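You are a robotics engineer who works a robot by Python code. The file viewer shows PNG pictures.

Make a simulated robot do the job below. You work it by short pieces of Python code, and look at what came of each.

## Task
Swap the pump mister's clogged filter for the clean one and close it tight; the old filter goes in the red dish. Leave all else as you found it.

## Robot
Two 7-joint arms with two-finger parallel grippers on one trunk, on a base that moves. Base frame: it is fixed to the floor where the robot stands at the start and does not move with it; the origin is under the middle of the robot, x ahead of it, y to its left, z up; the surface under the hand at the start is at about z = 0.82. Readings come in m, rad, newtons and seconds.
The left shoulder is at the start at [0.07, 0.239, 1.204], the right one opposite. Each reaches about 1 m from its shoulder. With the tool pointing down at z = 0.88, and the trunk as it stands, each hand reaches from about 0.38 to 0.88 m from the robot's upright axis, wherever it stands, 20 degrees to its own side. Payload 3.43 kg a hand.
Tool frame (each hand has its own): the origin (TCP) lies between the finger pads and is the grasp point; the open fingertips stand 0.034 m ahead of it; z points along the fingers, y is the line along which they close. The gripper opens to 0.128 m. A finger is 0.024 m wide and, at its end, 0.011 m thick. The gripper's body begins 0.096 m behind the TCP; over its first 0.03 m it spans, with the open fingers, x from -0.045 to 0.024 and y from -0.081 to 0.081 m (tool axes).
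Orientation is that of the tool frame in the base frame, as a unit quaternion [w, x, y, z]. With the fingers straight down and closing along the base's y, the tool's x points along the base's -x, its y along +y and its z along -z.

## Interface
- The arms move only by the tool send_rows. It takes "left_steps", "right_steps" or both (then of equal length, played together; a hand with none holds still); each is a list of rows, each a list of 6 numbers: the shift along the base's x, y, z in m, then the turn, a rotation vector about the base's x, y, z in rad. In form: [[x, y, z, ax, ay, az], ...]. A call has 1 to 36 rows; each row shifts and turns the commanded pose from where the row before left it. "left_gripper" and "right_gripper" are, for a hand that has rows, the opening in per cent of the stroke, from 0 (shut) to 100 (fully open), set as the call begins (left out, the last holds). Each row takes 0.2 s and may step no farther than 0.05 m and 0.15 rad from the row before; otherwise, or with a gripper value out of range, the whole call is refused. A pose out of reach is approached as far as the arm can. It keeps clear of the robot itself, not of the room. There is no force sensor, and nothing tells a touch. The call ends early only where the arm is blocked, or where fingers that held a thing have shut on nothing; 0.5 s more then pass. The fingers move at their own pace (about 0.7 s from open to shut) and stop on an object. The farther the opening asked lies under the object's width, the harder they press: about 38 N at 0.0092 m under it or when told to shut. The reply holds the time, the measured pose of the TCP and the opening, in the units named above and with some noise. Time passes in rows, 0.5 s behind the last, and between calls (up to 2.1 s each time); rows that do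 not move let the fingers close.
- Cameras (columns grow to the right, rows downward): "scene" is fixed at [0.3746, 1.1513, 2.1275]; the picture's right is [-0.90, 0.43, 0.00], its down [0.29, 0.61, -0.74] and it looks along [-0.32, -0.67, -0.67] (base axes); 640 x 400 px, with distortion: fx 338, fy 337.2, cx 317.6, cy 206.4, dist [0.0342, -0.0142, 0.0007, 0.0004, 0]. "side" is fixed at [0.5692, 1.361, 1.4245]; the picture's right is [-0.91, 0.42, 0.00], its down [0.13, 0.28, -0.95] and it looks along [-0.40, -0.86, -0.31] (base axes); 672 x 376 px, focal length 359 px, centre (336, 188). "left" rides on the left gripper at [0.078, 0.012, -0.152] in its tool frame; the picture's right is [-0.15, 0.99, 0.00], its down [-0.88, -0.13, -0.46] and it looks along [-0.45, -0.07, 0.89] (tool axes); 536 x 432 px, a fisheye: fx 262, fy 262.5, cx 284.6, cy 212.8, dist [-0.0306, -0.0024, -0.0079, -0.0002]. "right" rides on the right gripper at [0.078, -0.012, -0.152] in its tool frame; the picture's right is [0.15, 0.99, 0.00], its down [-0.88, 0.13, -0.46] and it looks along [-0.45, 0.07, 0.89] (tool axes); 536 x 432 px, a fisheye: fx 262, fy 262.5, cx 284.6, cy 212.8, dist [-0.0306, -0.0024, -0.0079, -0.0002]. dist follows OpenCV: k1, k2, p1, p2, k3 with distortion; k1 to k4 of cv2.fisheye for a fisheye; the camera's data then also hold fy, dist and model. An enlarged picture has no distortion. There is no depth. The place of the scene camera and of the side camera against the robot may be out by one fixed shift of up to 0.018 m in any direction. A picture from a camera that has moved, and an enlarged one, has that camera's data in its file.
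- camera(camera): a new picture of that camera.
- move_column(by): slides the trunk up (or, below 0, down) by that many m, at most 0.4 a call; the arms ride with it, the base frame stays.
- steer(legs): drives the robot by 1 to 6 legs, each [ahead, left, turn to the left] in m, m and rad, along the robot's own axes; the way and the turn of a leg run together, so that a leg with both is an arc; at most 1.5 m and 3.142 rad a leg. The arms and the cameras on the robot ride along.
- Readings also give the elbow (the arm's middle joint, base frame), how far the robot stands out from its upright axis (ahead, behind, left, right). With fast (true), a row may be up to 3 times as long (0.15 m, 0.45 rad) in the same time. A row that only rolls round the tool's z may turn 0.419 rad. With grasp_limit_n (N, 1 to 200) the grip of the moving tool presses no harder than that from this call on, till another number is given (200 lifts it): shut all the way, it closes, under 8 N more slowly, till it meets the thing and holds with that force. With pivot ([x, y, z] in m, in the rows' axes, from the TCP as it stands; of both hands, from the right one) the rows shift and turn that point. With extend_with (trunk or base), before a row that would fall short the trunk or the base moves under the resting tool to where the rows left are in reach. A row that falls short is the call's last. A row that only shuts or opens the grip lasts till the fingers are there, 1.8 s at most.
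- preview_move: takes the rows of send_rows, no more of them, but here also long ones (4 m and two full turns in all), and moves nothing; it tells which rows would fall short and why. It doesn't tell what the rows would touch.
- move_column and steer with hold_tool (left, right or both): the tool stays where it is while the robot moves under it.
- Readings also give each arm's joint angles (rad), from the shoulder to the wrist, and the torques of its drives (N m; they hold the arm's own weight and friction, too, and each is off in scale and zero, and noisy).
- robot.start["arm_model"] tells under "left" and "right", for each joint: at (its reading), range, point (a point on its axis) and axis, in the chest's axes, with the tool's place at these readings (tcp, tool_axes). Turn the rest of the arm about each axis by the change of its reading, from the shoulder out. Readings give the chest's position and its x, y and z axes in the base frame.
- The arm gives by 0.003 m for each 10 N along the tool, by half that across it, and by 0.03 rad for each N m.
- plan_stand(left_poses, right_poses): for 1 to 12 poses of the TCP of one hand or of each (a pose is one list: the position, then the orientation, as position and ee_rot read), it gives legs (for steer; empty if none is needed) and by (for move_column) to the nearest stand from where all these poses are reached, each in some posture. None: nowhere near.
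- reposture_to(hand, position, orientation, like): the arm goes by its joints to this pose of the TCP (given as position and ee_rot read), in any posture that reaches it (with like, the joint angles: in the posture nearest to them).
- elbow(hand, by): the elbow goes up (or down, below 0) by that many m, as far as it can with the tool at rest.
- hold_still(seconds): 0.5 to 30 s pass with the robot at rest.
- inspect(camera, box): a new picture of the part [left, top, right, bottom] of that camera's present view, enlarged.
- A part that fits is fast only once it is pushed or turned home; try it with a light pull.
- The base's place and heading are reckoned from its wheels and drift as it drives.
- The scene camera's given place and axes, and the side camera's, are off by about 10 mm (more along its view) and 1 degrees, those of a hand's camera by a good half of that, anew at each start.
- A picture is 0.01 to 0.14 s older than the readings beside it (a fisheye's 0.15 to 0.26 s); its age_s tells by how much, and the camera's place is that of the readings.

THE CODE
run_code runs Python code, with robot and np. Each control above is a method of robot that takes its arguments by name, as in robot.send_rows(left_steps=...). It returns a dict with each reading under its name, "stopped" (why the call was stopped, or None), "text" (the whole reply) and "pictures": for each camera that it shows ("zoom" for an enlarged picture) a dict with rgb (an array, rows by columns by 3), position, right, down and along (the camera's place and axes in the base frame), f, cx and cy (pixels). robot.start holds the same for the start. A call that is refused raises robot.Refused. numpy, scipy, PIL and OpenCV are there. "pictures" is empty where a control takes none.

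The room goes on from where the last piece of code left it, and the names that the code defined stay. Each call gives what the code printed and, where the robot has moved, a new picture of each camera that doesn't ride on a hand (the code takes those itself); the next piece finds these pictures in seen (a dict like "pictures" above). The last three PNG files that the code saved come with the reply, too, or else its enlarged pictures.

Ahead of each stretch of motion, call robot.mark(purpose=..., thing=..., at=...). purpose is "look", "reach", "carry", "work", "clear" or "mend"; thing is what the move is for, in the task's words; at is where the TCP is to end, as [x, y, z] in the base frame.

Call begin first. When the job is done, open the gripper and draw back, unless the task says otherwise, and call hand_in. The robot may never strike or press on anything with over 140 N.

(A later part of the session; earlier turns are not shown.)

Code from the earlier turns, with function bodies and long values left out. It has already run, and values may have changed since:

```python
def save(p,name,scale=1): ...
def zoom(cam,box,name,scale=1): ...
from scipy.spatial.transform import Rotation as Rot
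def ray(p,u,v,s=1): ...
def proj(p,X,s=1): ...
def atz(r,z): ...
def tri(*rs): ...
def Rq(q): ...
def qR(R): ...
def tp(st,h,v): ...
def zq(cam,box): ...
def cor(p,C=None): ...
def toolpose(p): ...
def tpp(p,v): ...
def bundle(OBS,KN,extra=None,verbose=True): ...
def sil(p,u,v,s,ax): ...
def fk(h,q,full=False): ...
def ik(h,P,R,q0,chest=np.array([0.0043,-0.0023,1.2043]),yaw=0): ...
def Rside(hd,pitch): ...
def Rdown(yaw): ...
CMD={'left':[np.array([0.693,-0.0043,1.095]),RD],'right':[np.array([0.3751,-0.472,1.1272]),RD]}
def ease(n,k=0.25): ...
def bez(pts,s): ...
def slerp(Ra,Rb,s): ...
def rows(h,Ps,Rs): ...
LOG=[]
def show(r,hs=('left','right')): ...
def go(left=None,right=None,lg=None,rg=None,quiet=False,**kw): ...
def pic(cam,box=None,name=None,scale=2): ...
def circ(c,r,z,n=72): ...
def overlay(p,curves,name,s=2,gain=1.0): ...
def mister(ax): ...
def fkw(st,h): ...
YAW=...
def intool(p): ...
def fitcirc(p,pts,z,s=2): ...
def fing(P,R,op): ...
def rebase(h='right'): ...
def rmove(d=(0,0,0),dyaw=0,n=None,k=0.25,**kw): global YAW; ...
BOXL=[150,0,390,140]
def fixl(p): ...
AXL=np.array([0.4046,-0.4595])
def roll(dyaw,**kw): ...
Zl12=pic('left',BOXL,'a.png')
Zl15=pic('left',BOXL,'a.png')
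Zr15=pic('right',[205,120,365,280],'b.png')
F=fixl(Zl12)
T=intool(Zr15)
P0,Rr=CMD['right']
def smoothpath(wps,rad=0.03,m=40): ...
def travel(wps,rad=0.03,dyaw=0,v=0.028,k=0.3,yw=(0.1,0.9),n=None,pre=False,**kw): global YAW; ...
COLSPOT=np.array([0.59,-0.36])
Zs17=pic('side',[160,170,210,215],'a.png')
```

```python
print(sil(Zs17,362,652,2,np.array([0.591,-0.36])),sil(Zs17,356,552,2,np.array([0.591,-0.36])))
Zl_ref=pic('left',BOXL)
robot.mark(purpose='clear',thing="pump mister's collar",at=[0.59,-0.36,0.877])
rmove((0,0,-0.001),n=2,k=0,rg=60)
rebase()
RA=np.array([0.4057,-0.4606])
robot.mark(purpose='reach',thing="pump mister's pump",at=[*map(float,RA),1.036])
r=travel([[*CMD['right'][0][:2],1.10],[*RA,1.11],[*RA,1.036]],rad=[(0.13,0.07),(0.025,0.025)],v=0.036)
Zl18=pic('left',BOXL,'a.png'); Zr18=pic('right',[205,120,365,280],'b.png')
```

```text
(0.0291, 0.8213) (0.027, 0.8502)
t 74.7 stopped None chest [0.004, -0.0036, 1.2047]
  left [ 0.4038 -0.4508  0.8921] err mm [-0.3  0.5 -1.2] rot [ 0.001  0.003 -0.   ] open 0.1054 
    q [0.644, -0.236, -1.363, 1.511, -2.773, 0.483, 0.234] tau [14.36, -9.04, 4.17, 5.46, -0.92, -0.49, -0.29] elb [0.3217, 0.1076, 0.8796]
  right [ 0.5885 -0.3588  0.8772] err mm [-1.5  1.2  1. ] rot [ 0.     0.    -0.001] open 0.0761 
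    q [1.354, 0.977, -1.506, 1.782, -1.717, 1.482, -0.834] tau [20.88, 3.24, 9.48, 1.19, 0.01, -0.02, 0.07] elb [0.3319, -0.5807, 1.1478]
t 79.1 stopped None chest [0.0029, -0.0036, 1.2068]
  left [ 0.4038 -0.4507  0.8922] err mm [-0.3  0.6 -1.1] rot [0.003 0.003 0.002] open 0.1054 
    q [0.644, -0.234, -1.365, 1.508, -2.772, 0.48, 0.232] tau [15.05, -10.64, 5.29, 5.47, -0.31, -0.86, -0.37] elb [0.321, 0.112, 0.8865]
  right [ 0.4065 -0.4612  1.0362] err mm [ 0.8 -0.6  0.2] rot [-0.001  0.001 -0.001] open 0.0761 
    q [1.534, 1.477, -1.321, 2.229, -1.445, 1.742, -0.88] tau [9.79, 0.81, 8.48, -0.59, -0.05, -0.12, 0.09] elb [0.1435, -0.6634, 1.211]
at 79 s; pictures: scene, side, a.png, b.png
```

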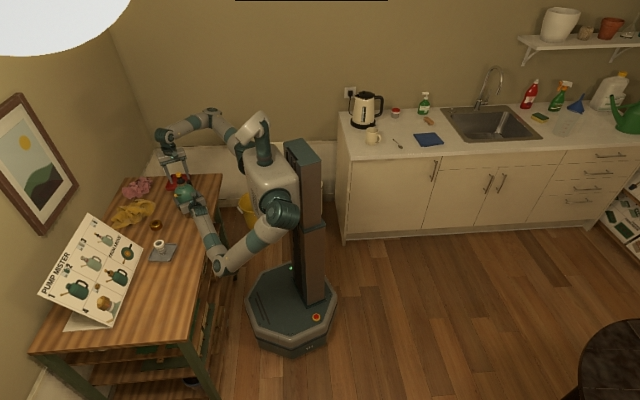

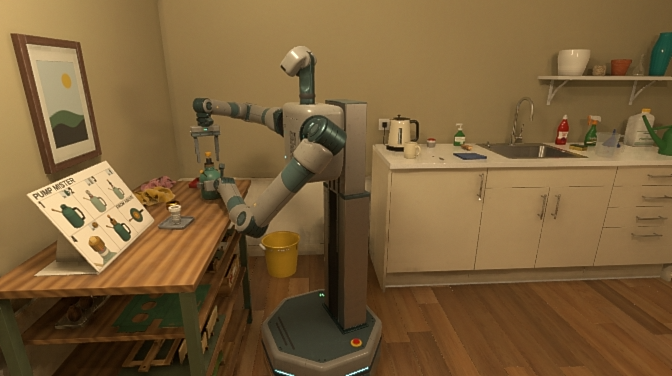

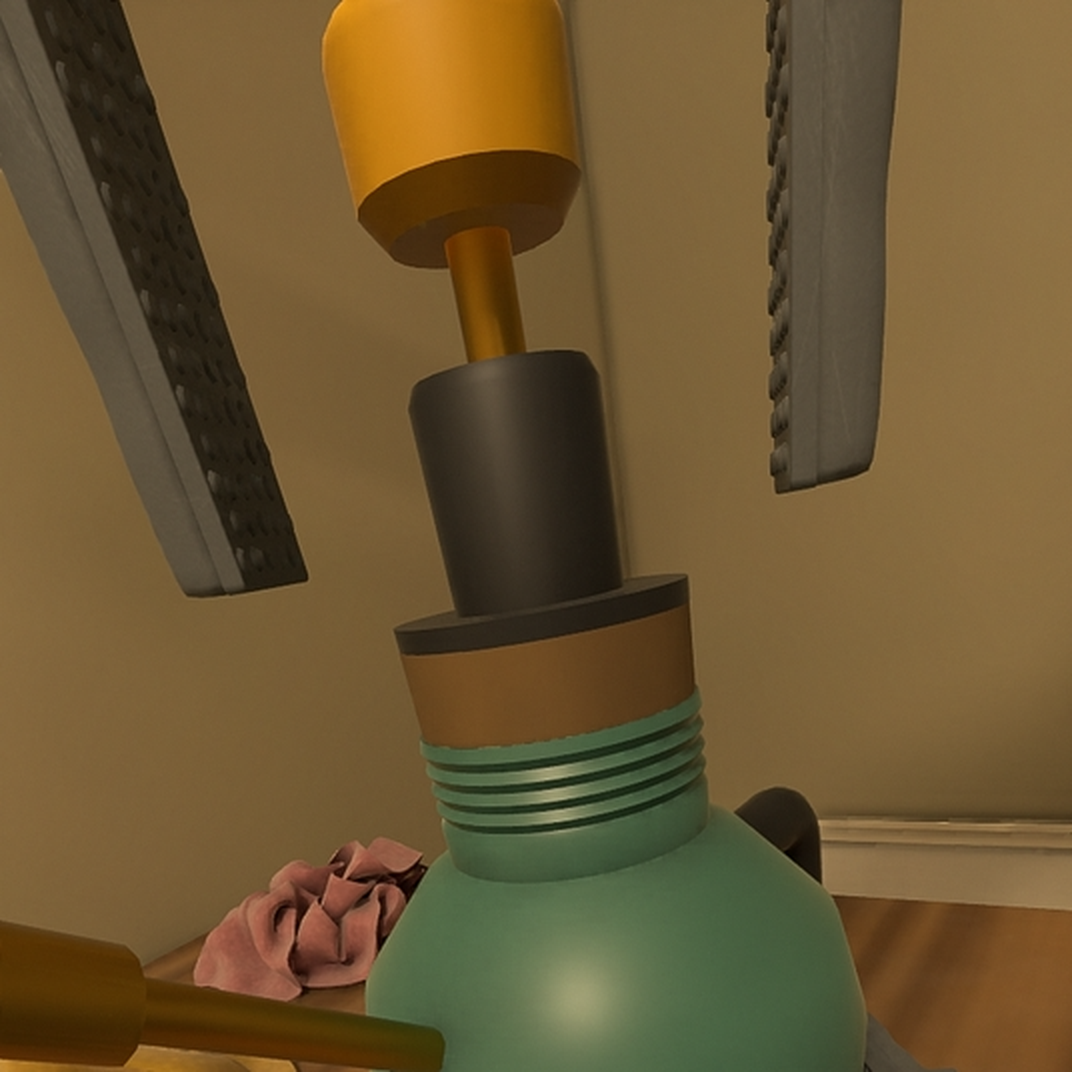

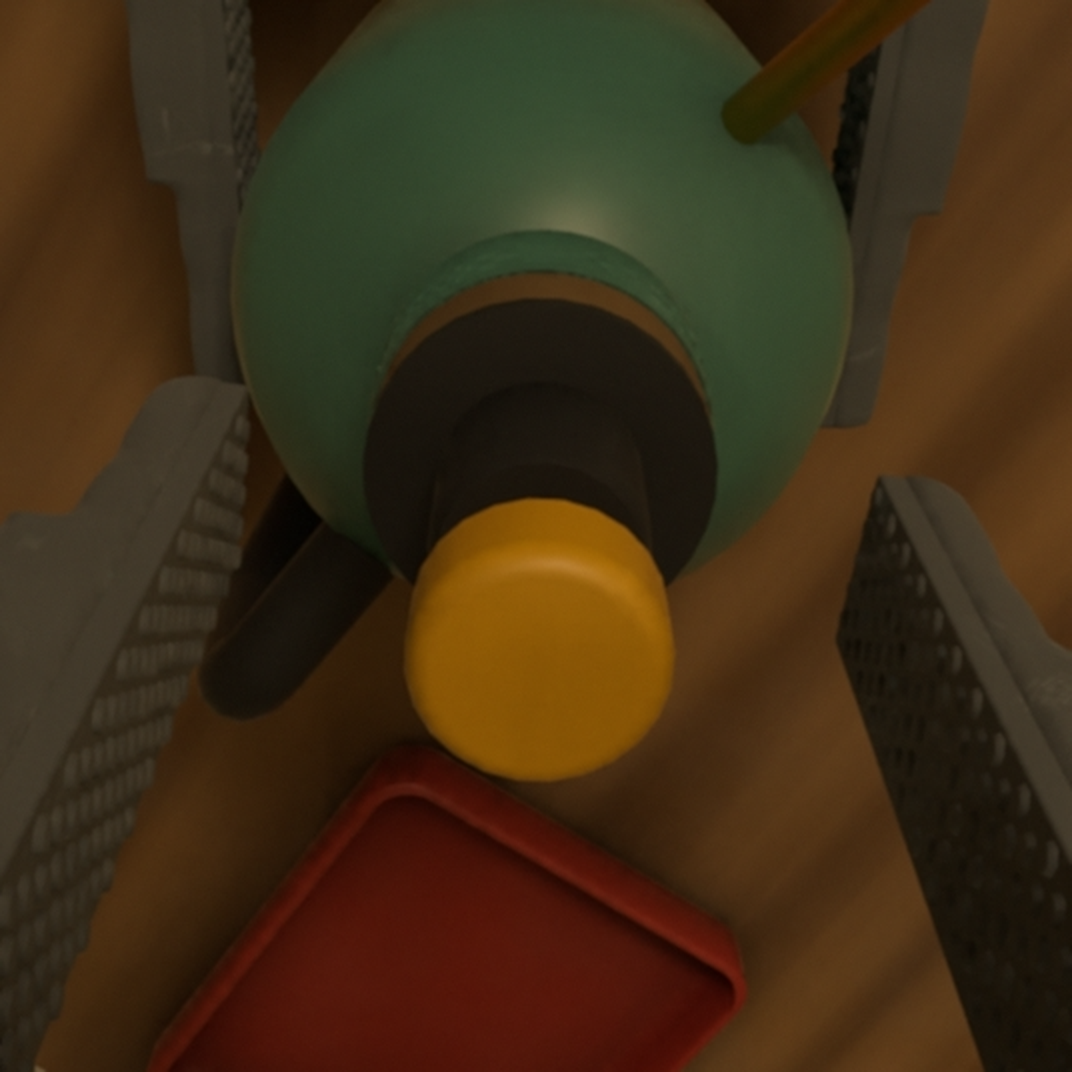

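```python
T=intool(Zr18)
a=fitcirc(T,[(363,472),(717,472),(541,298),(414,583),(668,585)],1.0362-0.9928); b=fitcirc(T,[(404,655),(675,655),(540,781)],1.0362-1.044); print(a,b)
d=CMD['right'][1].apply([*(a[0]+b[0])/2,0]); print(d)
rmove(d*0.9,n=2,k=0,rg=32,quiet=True)
rmove(n=1,rg=0)
Zl19=pic('left',BOXL,'a.png'); Zr19=pic('right',[205,120,365,280])
robot.mark(purpose='carry',thing="pump mister's pump",at=[0.535,-0.47,0.93])
r=rmove((0,0,0.008),n=4,k=0.25)
Zl20=pic('left',BOXL,'b.png'); Zr20=pic('right',[205,120,365,280],'c.png')
```

```text
(array([ 0.0019, -0.0019]), np.float64(0.023), np.float64(0.0003)) (array([ 0.0014, -0.0019]), np.float64(0.0137), np.float64(0.0))
[-0.002   0.0015  0.    ]
t 80.3 stopped None chest [0.0028, -0.0036, 1.2068]
  left [ 0.4038 -0.4507  0.8922] err mm [-0.3  0.6 -1.1] rot [0.003 0.003 0.002] open 0.1054 
    q [0.644, -0.234, -1.365, 1.508, -2.772, 0.48, 0.232] tau [15.36, -9.7, 3.88, 3.92, -0.27, -0.74, -0.29] elb [0.321, 0.112, 0.8865]
  right [ 0.4057 -0.4611  1.036 ] err mm [ 1.8 -1.9  0. ] rot [ 0.001  0.001 -0.001] open 0.0258 
    q [1.532, 1.48, -1.319, 2.232, -1.443, 1.74, -0.878] tau [9.91, 1.06, 8.28, -1.05, -0.01, 0.01, 0.05] elb [0.1409, -0.6647, 1.212]
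t 81.5 stopped None chest [0.0029, -0.0037, 1.2068]
  left [ 0.4038 -0.4508  0.8922] err mm [-0.3  0.5 -1.1] rot [0.003 0.003 0.002] open 0.1054 
    q [0.644, -0.234, -1.365, 1.508, -2.772, 0.48, 0.232] tau [14.09, -10.72, 5.0, 5.73, -0.54, -0.52, -0.24] elb [0.321, 0.112, 0.8865]
  right [ 0.4053 -0.4608  1.043 ] err mm [ 1.4 -1.6 -1. ] rot [ 0.001  0.001 -0.001] open 0.0258 
    q [1.545, 1.475, -1.307, 2.231, -1.428, 1.759, -0.871] tau [10.84, -0.14, 8.93, -0.88, 0.12, 0.06, 0.09] elb [0.1411, -0.6626, 1.2122]
at 81 s; pictures: scene, side, a.png, b.png, c.png
```

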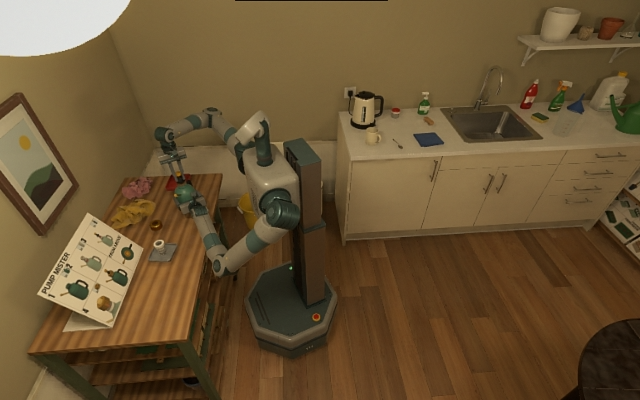

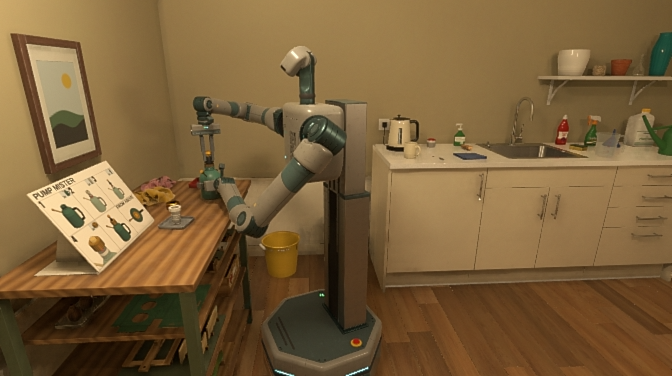

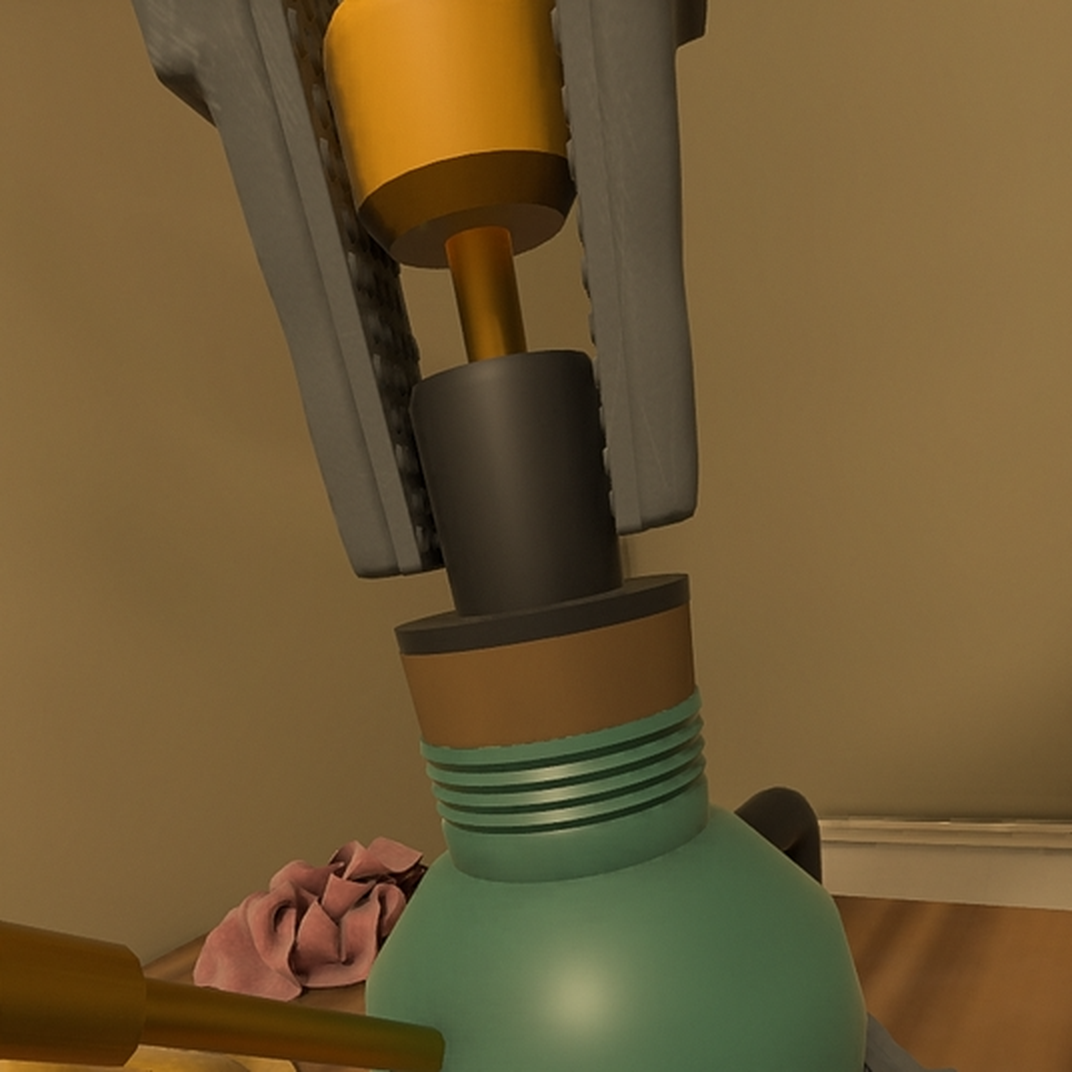

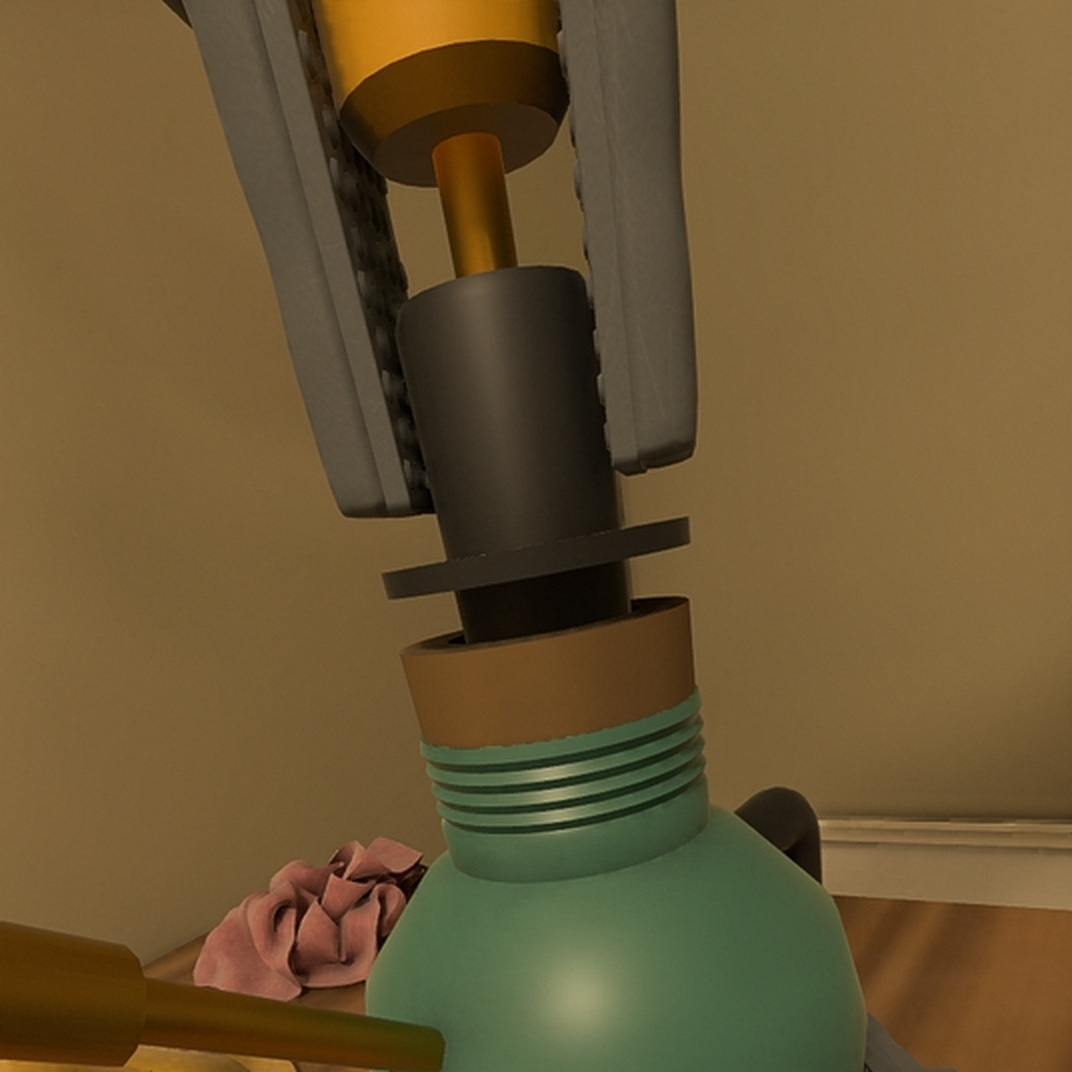

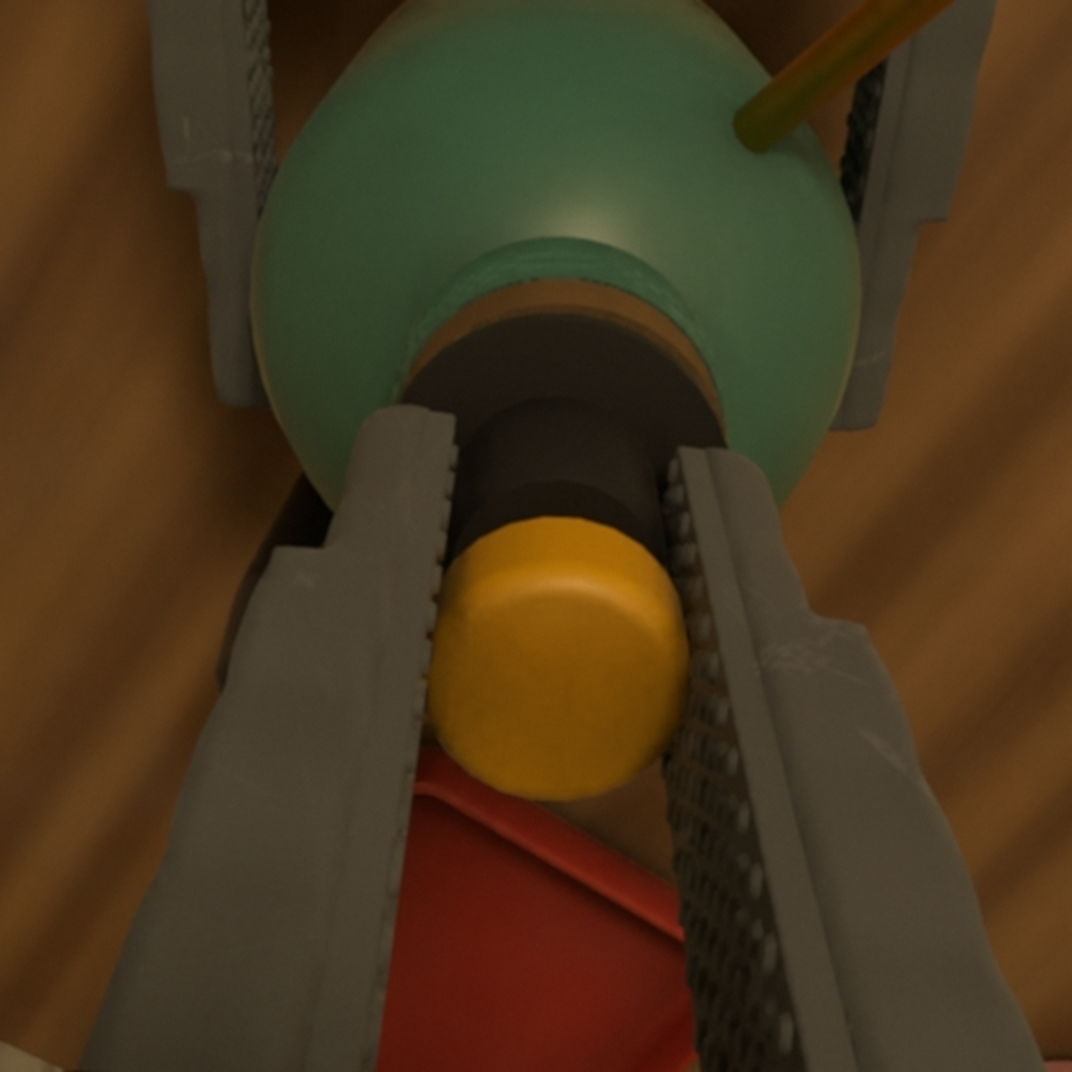

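```python
r=rmove((0,0,0.072),n=10,k=0.3)
Zl21=pic('left',BOXL,'a.png'); Zs21=pic('side',[185,130,235,185],'b.png'); Zr21=pic('right',[205,120,365,280],'c.png')
```

```text
t 83.8 stopped None chest [0.003, -0.004, 1.205]
  left [ 0.4038 -0.4508  0.8922] err mm [-0.3  0.5 -1.1] rot [0.003 0.003 0.002] open 0.1054 
    q [0.646, -0.236, -1.363, 1.511, -2.772, 0.483, 0.232] tau [15.96, -10.09, 4.09, 3.95, -0.49, -0.61, -0.34] elb [0.3209, 0.1091, 0.8829]
  right [ 0.4055 -0.46    1.1149] err mm [ 1.6 -0.8 -1.1] rot [ 0.001 -0.001 -0.   ] open 0.0258 
    q [1.744, 1.424, -1.299, 2.169, -1.29, 1.918, -0.843] tau [11.6, -3.6, 8.58, -1.52, 0.11, 0.03, 0.0] elb [0.1578, -0.6592, 1.2296]
at 84 s; pictures: scene, side, a.png, b.png, c.png
```

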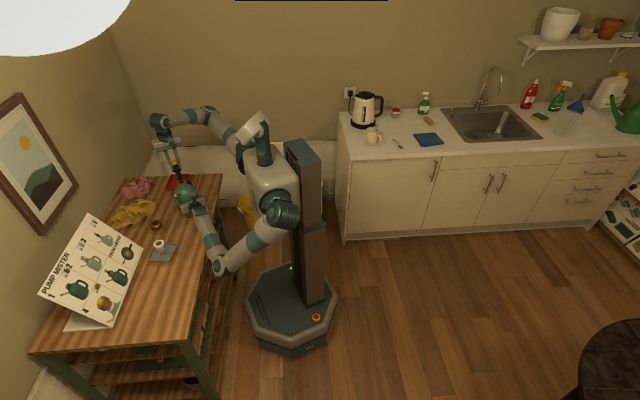

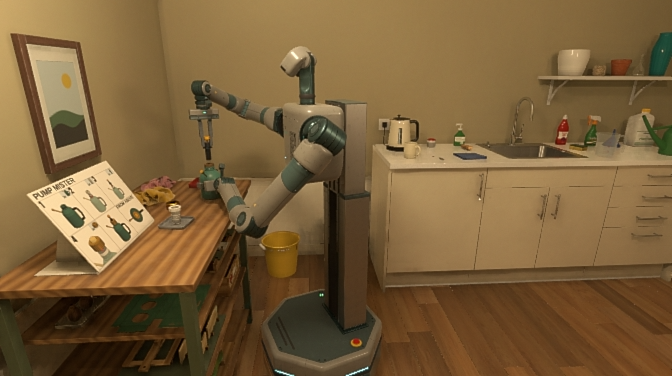

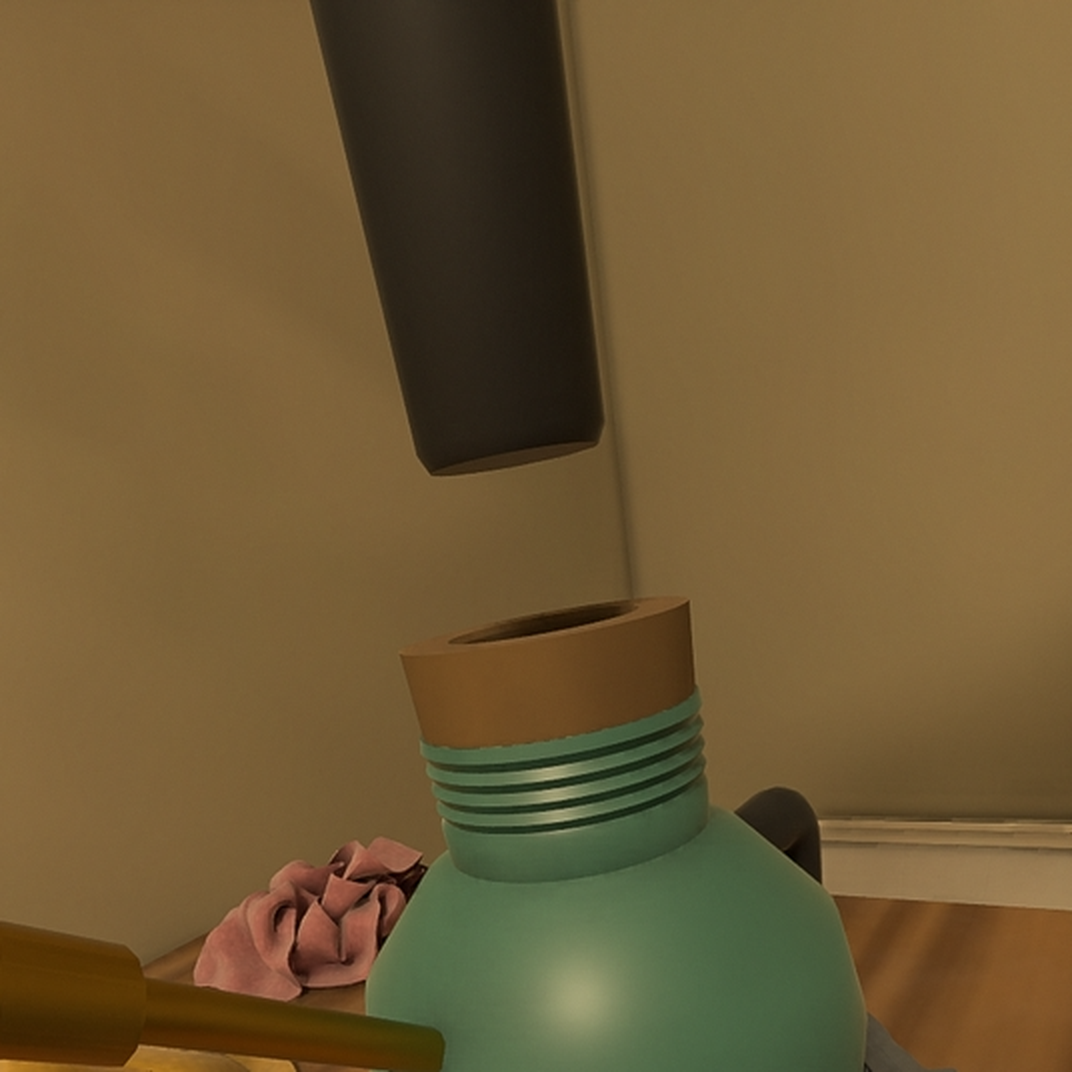

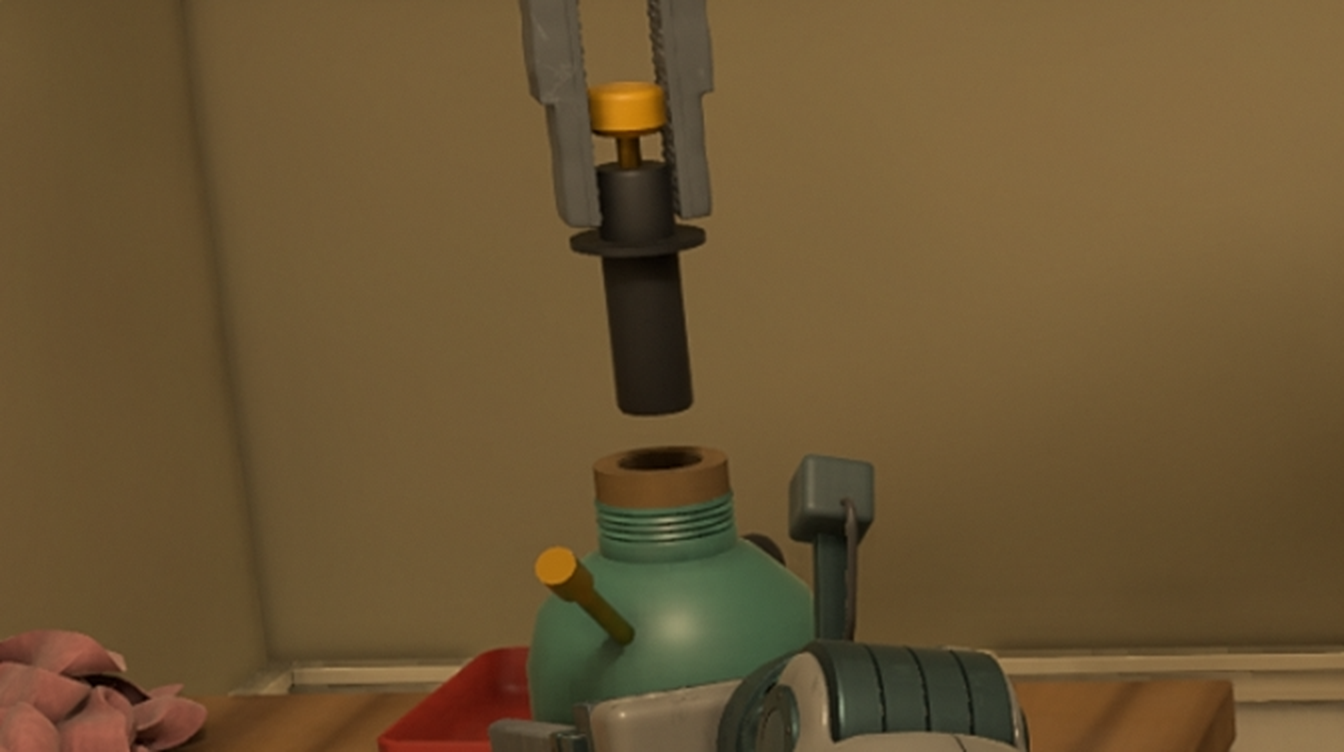

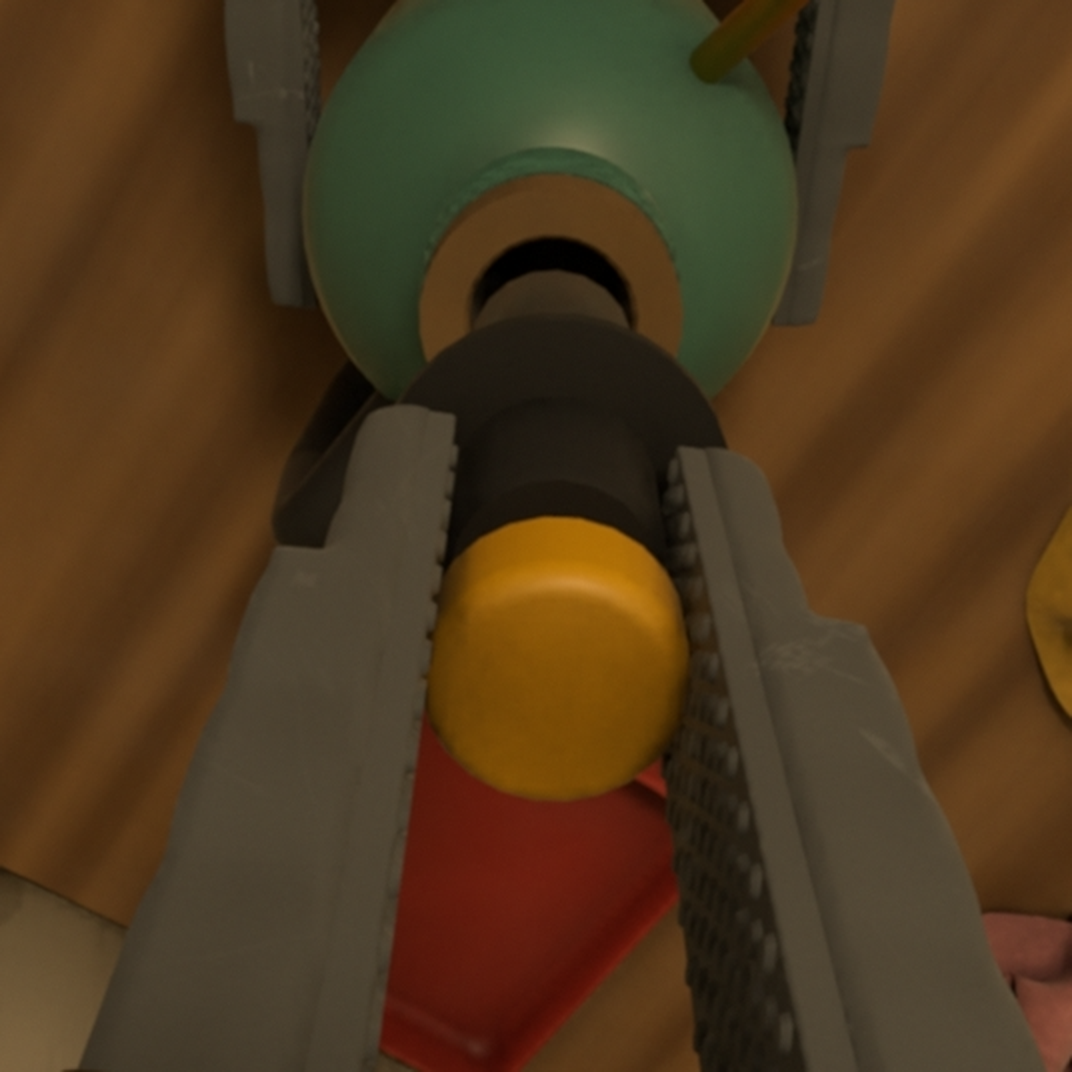

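```python
F=fixl(Zl21)
a=sil(F,431,474,2,AXL); b=sil(F,598,443,2,AXL); print(a,b,sil(F,447,643,2,AXL),sil(F,637,606,2,AXL),sil(F,416,453,2,AXL),sil(F,604,423,2,AXL))
print(sil(F,310,0,2,AXL),sil(F,557,0,2,AXL))
drop=1.1149-(a[1]+b[1])/2; print(drop)
rebase()
PSPOT=np.array([0.545,-0.465]); zt=0.8197+drop-0.0008
robot.mark(purpose='carry',thing="pump mister's pump",at=[0.545,-0.465,float(zt)])
r=travel([[*PSPOT,1.12],[*PSPOT,zt]],rad=[(0.085,0.09)],v=0.026,k=0.4)
Zs22=pic('side',[160,165,215,215],'a.png'); Zl22=pic('left',[40,130,200,310],'b.png'); Zr22=pic('right',[205,120,365,280],'c.png')
```

```text
(0.012, 1.009) (0.0115, 1.009) (0.0154, 0.9898) (0.0144, 0.9901) (0.0133, 1.0113) (0.0126, 1.0108)
(0.0133, 1.047) (0.0128, 1.0442)
0.1059000000000001
t 88.2 stopped None chest [0.0035, -0.0039, 1.2053]
  left [ 0.4038 -0.4507  0.8922] err mm [-0.3  0.6 -1.1] rot [0.002 0.002 0.001] open 0.1054 
    q [0.644, -0.236, -1.363, 1.511, -2.772, 0.485, 0.232] tau [15.47, -9.62, 4.45, 4.97, -0.37, -0.79, -0.33] elb [0.3209, 0.1091, 0.8829]
  right [ 0.5452 -0.4652  0.9258] err mm [ 0.2 -0.2  1. ] rot [ 0.003 -0.003 -0.   ] open 0.0258 
    q [1.395, 1.213, -1.456, 1.831, -1.644, 1.536, -1.025] tau [17.31, 3.44, 9.57, 0.74, -0.05, -0.12, -0.02] elb [0.2465, -0.6309, 1.1758]
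at 88 s; pictures: scene, side, a.png, b.png, c.png
```

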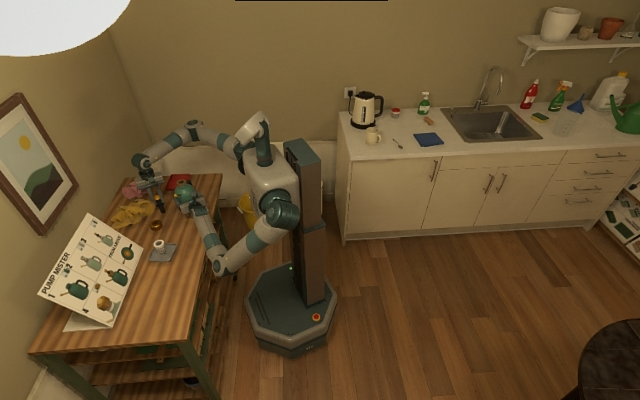

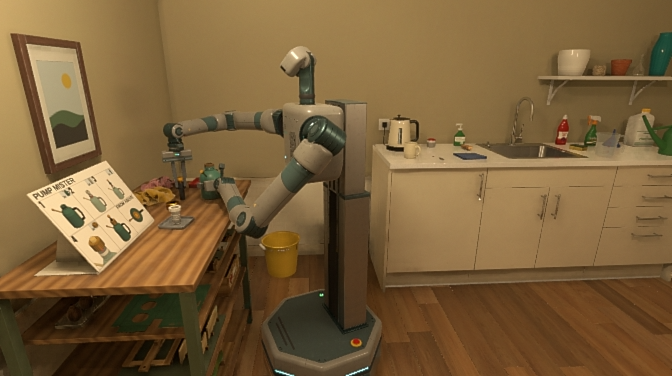

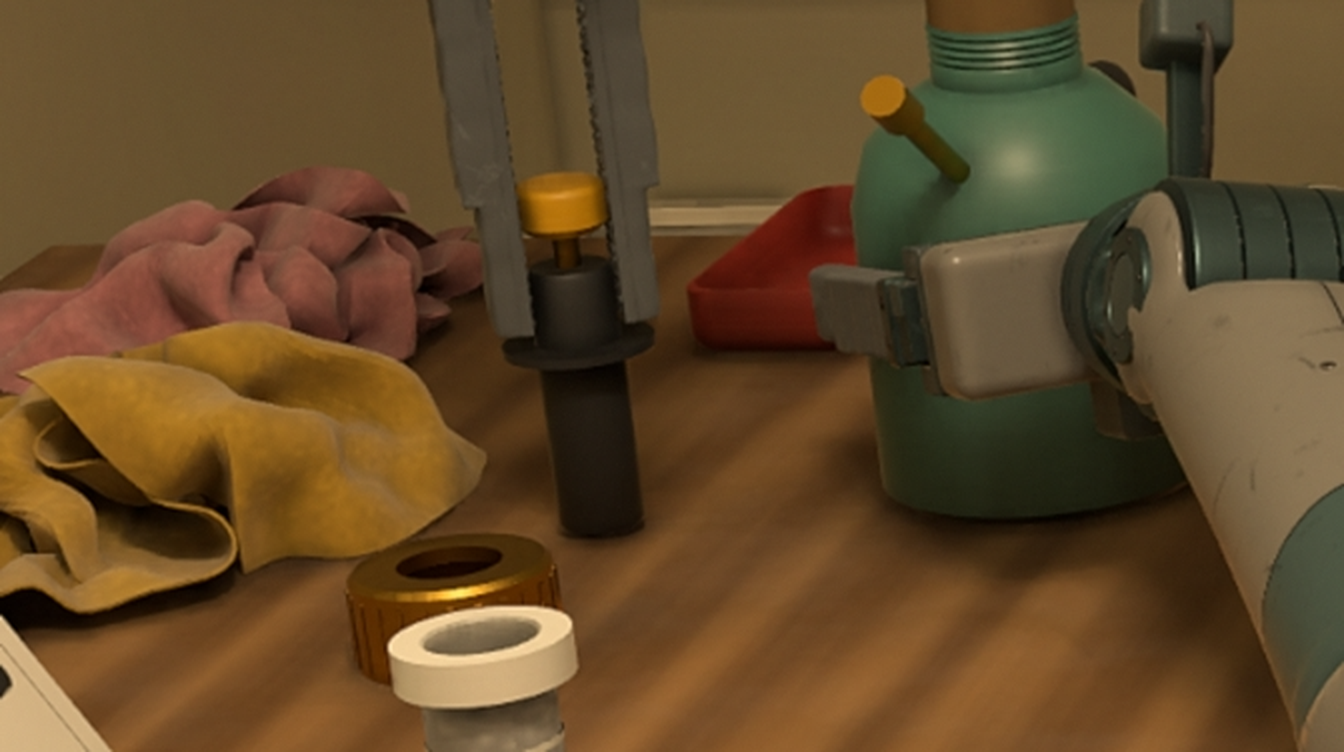

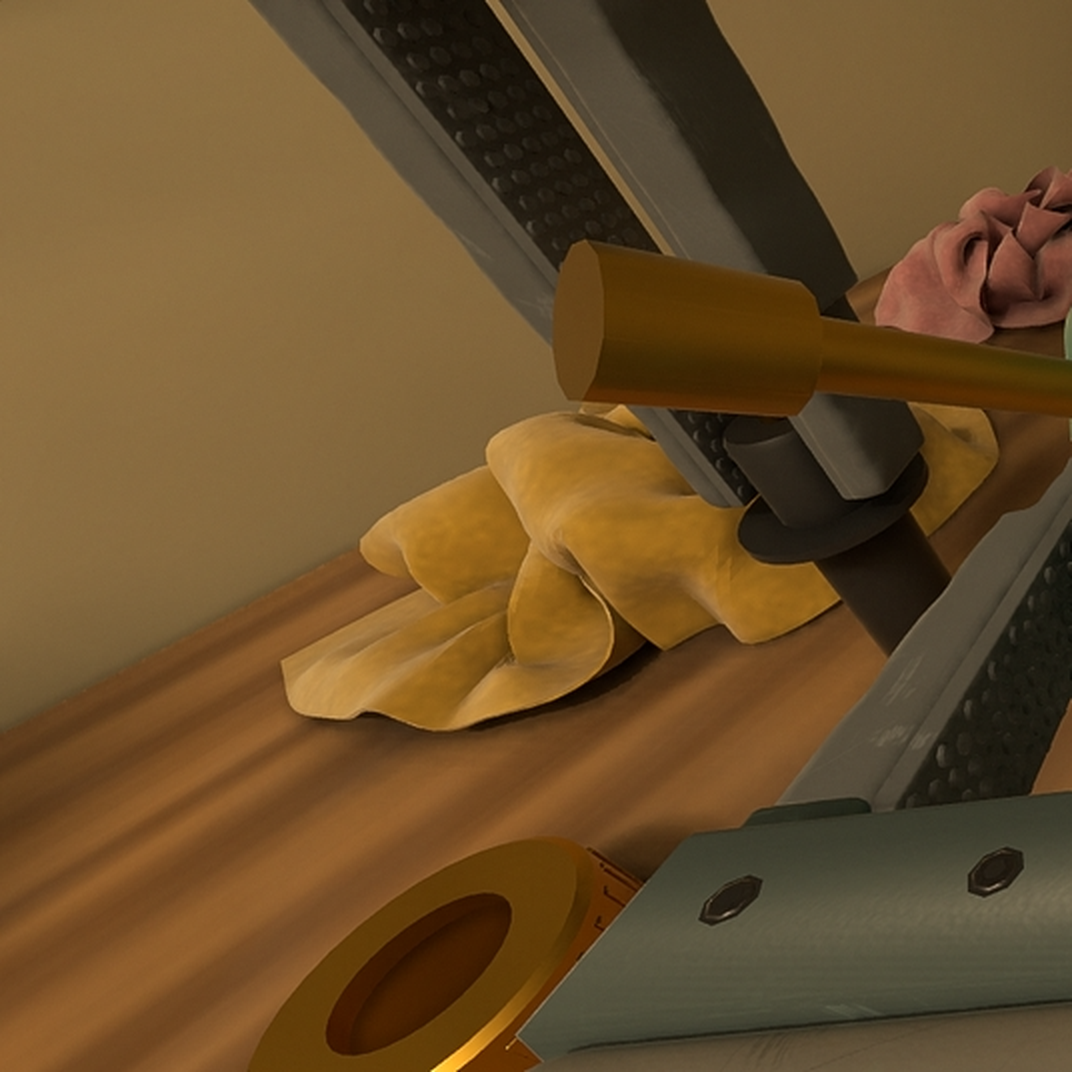

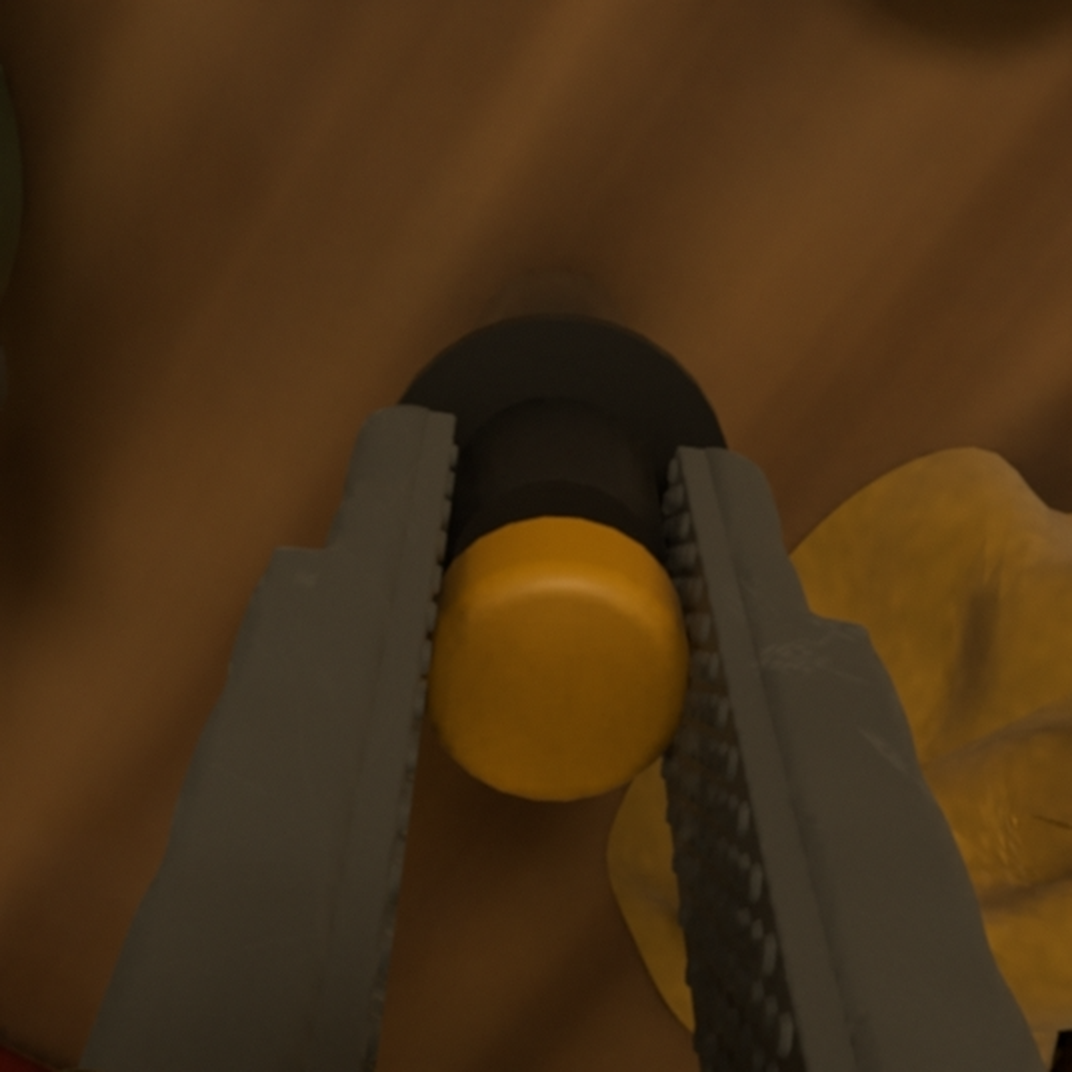

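```python
print(sil(Zs22,561,527,2,PSPOT),sil(Zs22,643,521,2,PSPOT))
rmove((0,0,-0.001),n=1,k=0)
robot.mark(purpose='clear',thing="pump mister's pump",at=[0.545,-0.465,0.925])
rmove(n=1,rg=53)
Zr23=pic('right',[205,120,365,280],'c.png'); PUMP_POSE=np.array(LOG[-1]['right_position'])
CMD['right'][0]=(CMD['right'][0]+PUMP_POSE)/2
RA=np.array([0.4052,-0.4603])
robot.mark(purpose='reach',thing="clogged filter",at=[*map(float,RA),1.015])
r=travel([[*CMD['right'][0][:2],1.06],[*RA,1.06],[*RA,1.016]],rad=[(0.07,0.06),(0.04,0.028)],v=0.03)
Zl24=pic('left',BOXL,'a.png'); Zr24=pic('right',[205,120,365,280],'b.png')
```

```text
(0.0127, 0.8217) (0.0121, 0.8204)
t 88.5 stopped None chest [0.0035, -0.0038, 1.2053]
  left [ 0.4038 -0.4507  0.8922] err mm [-0.3  0.6 -1.1] rot [0.002 0.002 0.001] open 0.1054 
    q [0.644, -0.236, -1.363, 1.511, -2.772, 0.483, 0.232] tau [14.71, -9.36, 4.79, 4.98, -0.84, -0.54, -0.24] elb [0.3209, 0.1091, 0.8829]
  right [ 0.5451 -0.4653  0.9256] err mm [ 0.1 -0.3  1.8] rot [ 0.003 -0.003 -0.   ] open 0.0258 
    q [1.395, 1.213, -1.456, 1.831, -1.646, 1.536, -1.025] tau [17.25, 3.16, 9.67, 0.33, 0.0, -0.13, 0.01] elb [0.2465, -0.6309, 1.1758]
t 89.1 stopped None chest [0.0035, -0.0038, 1.2053]
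  left [ 0.4038 -0.4507  0.8922] err mm [-0.3  0.6 -1.1] rot [0.002 0.002 0.001] open 0.1054 
    q [0.644, -0.236, -1.363, 1.511, -2.772, 0.483, 0.232] tau [13.51, -9.91, 3.61, 3.73, -0.84, -0.84, -0.26] elb [0.3209, 0.1091, 0.8829]
  right [ 0.5446 -0.4638  0.9238] err mm [-0.4  1.2 -0. ] rot [ 0.004 -0.001 -0.   ] open 0.0675 
    q [1.393, 1.213, -1.456, 1.831, -1.644, 1.534, -1.025] tau [16.91, 2.4, 9.67, 0.31, 0.03, -0.04, 0.02] elb [0.2465, -0.6309, 1.1758]
t 92.3 stopped None chest [0.0029, -0.004, 1.205]
  left [ 0.4038 -0.4508  0.8922] err mm [-0.3  0.5 -1.1] rot [0.002 0.002 0.001] open 0.1054 
    q [0.646, -0.236, -1.363, 1.511, -2.772, 0.483, 0.232] tau [14.38, -9.76, 4.22, 5.92, -0.61, -0.6, -0.3] elb [0.3209, 0.1091, 0.8829]
  right [ 0.4052 -0.4631  1.0159] err mm [ 0.  -2.8 -0.1] rot [ 0.004 -0.001 -0.   ] open 0.0675 
    q [1.517, 1.489, -1.353, 2.236, -1.473, 1.7, -0.887] tau [9.73, 0.9, 8.23, -0.55, -0.04, -0.09, 0.01] elb [0.1379, -0.667, 1.2078]
at 92 s; pictures: scene, side, c.png, a.png, b.png
```

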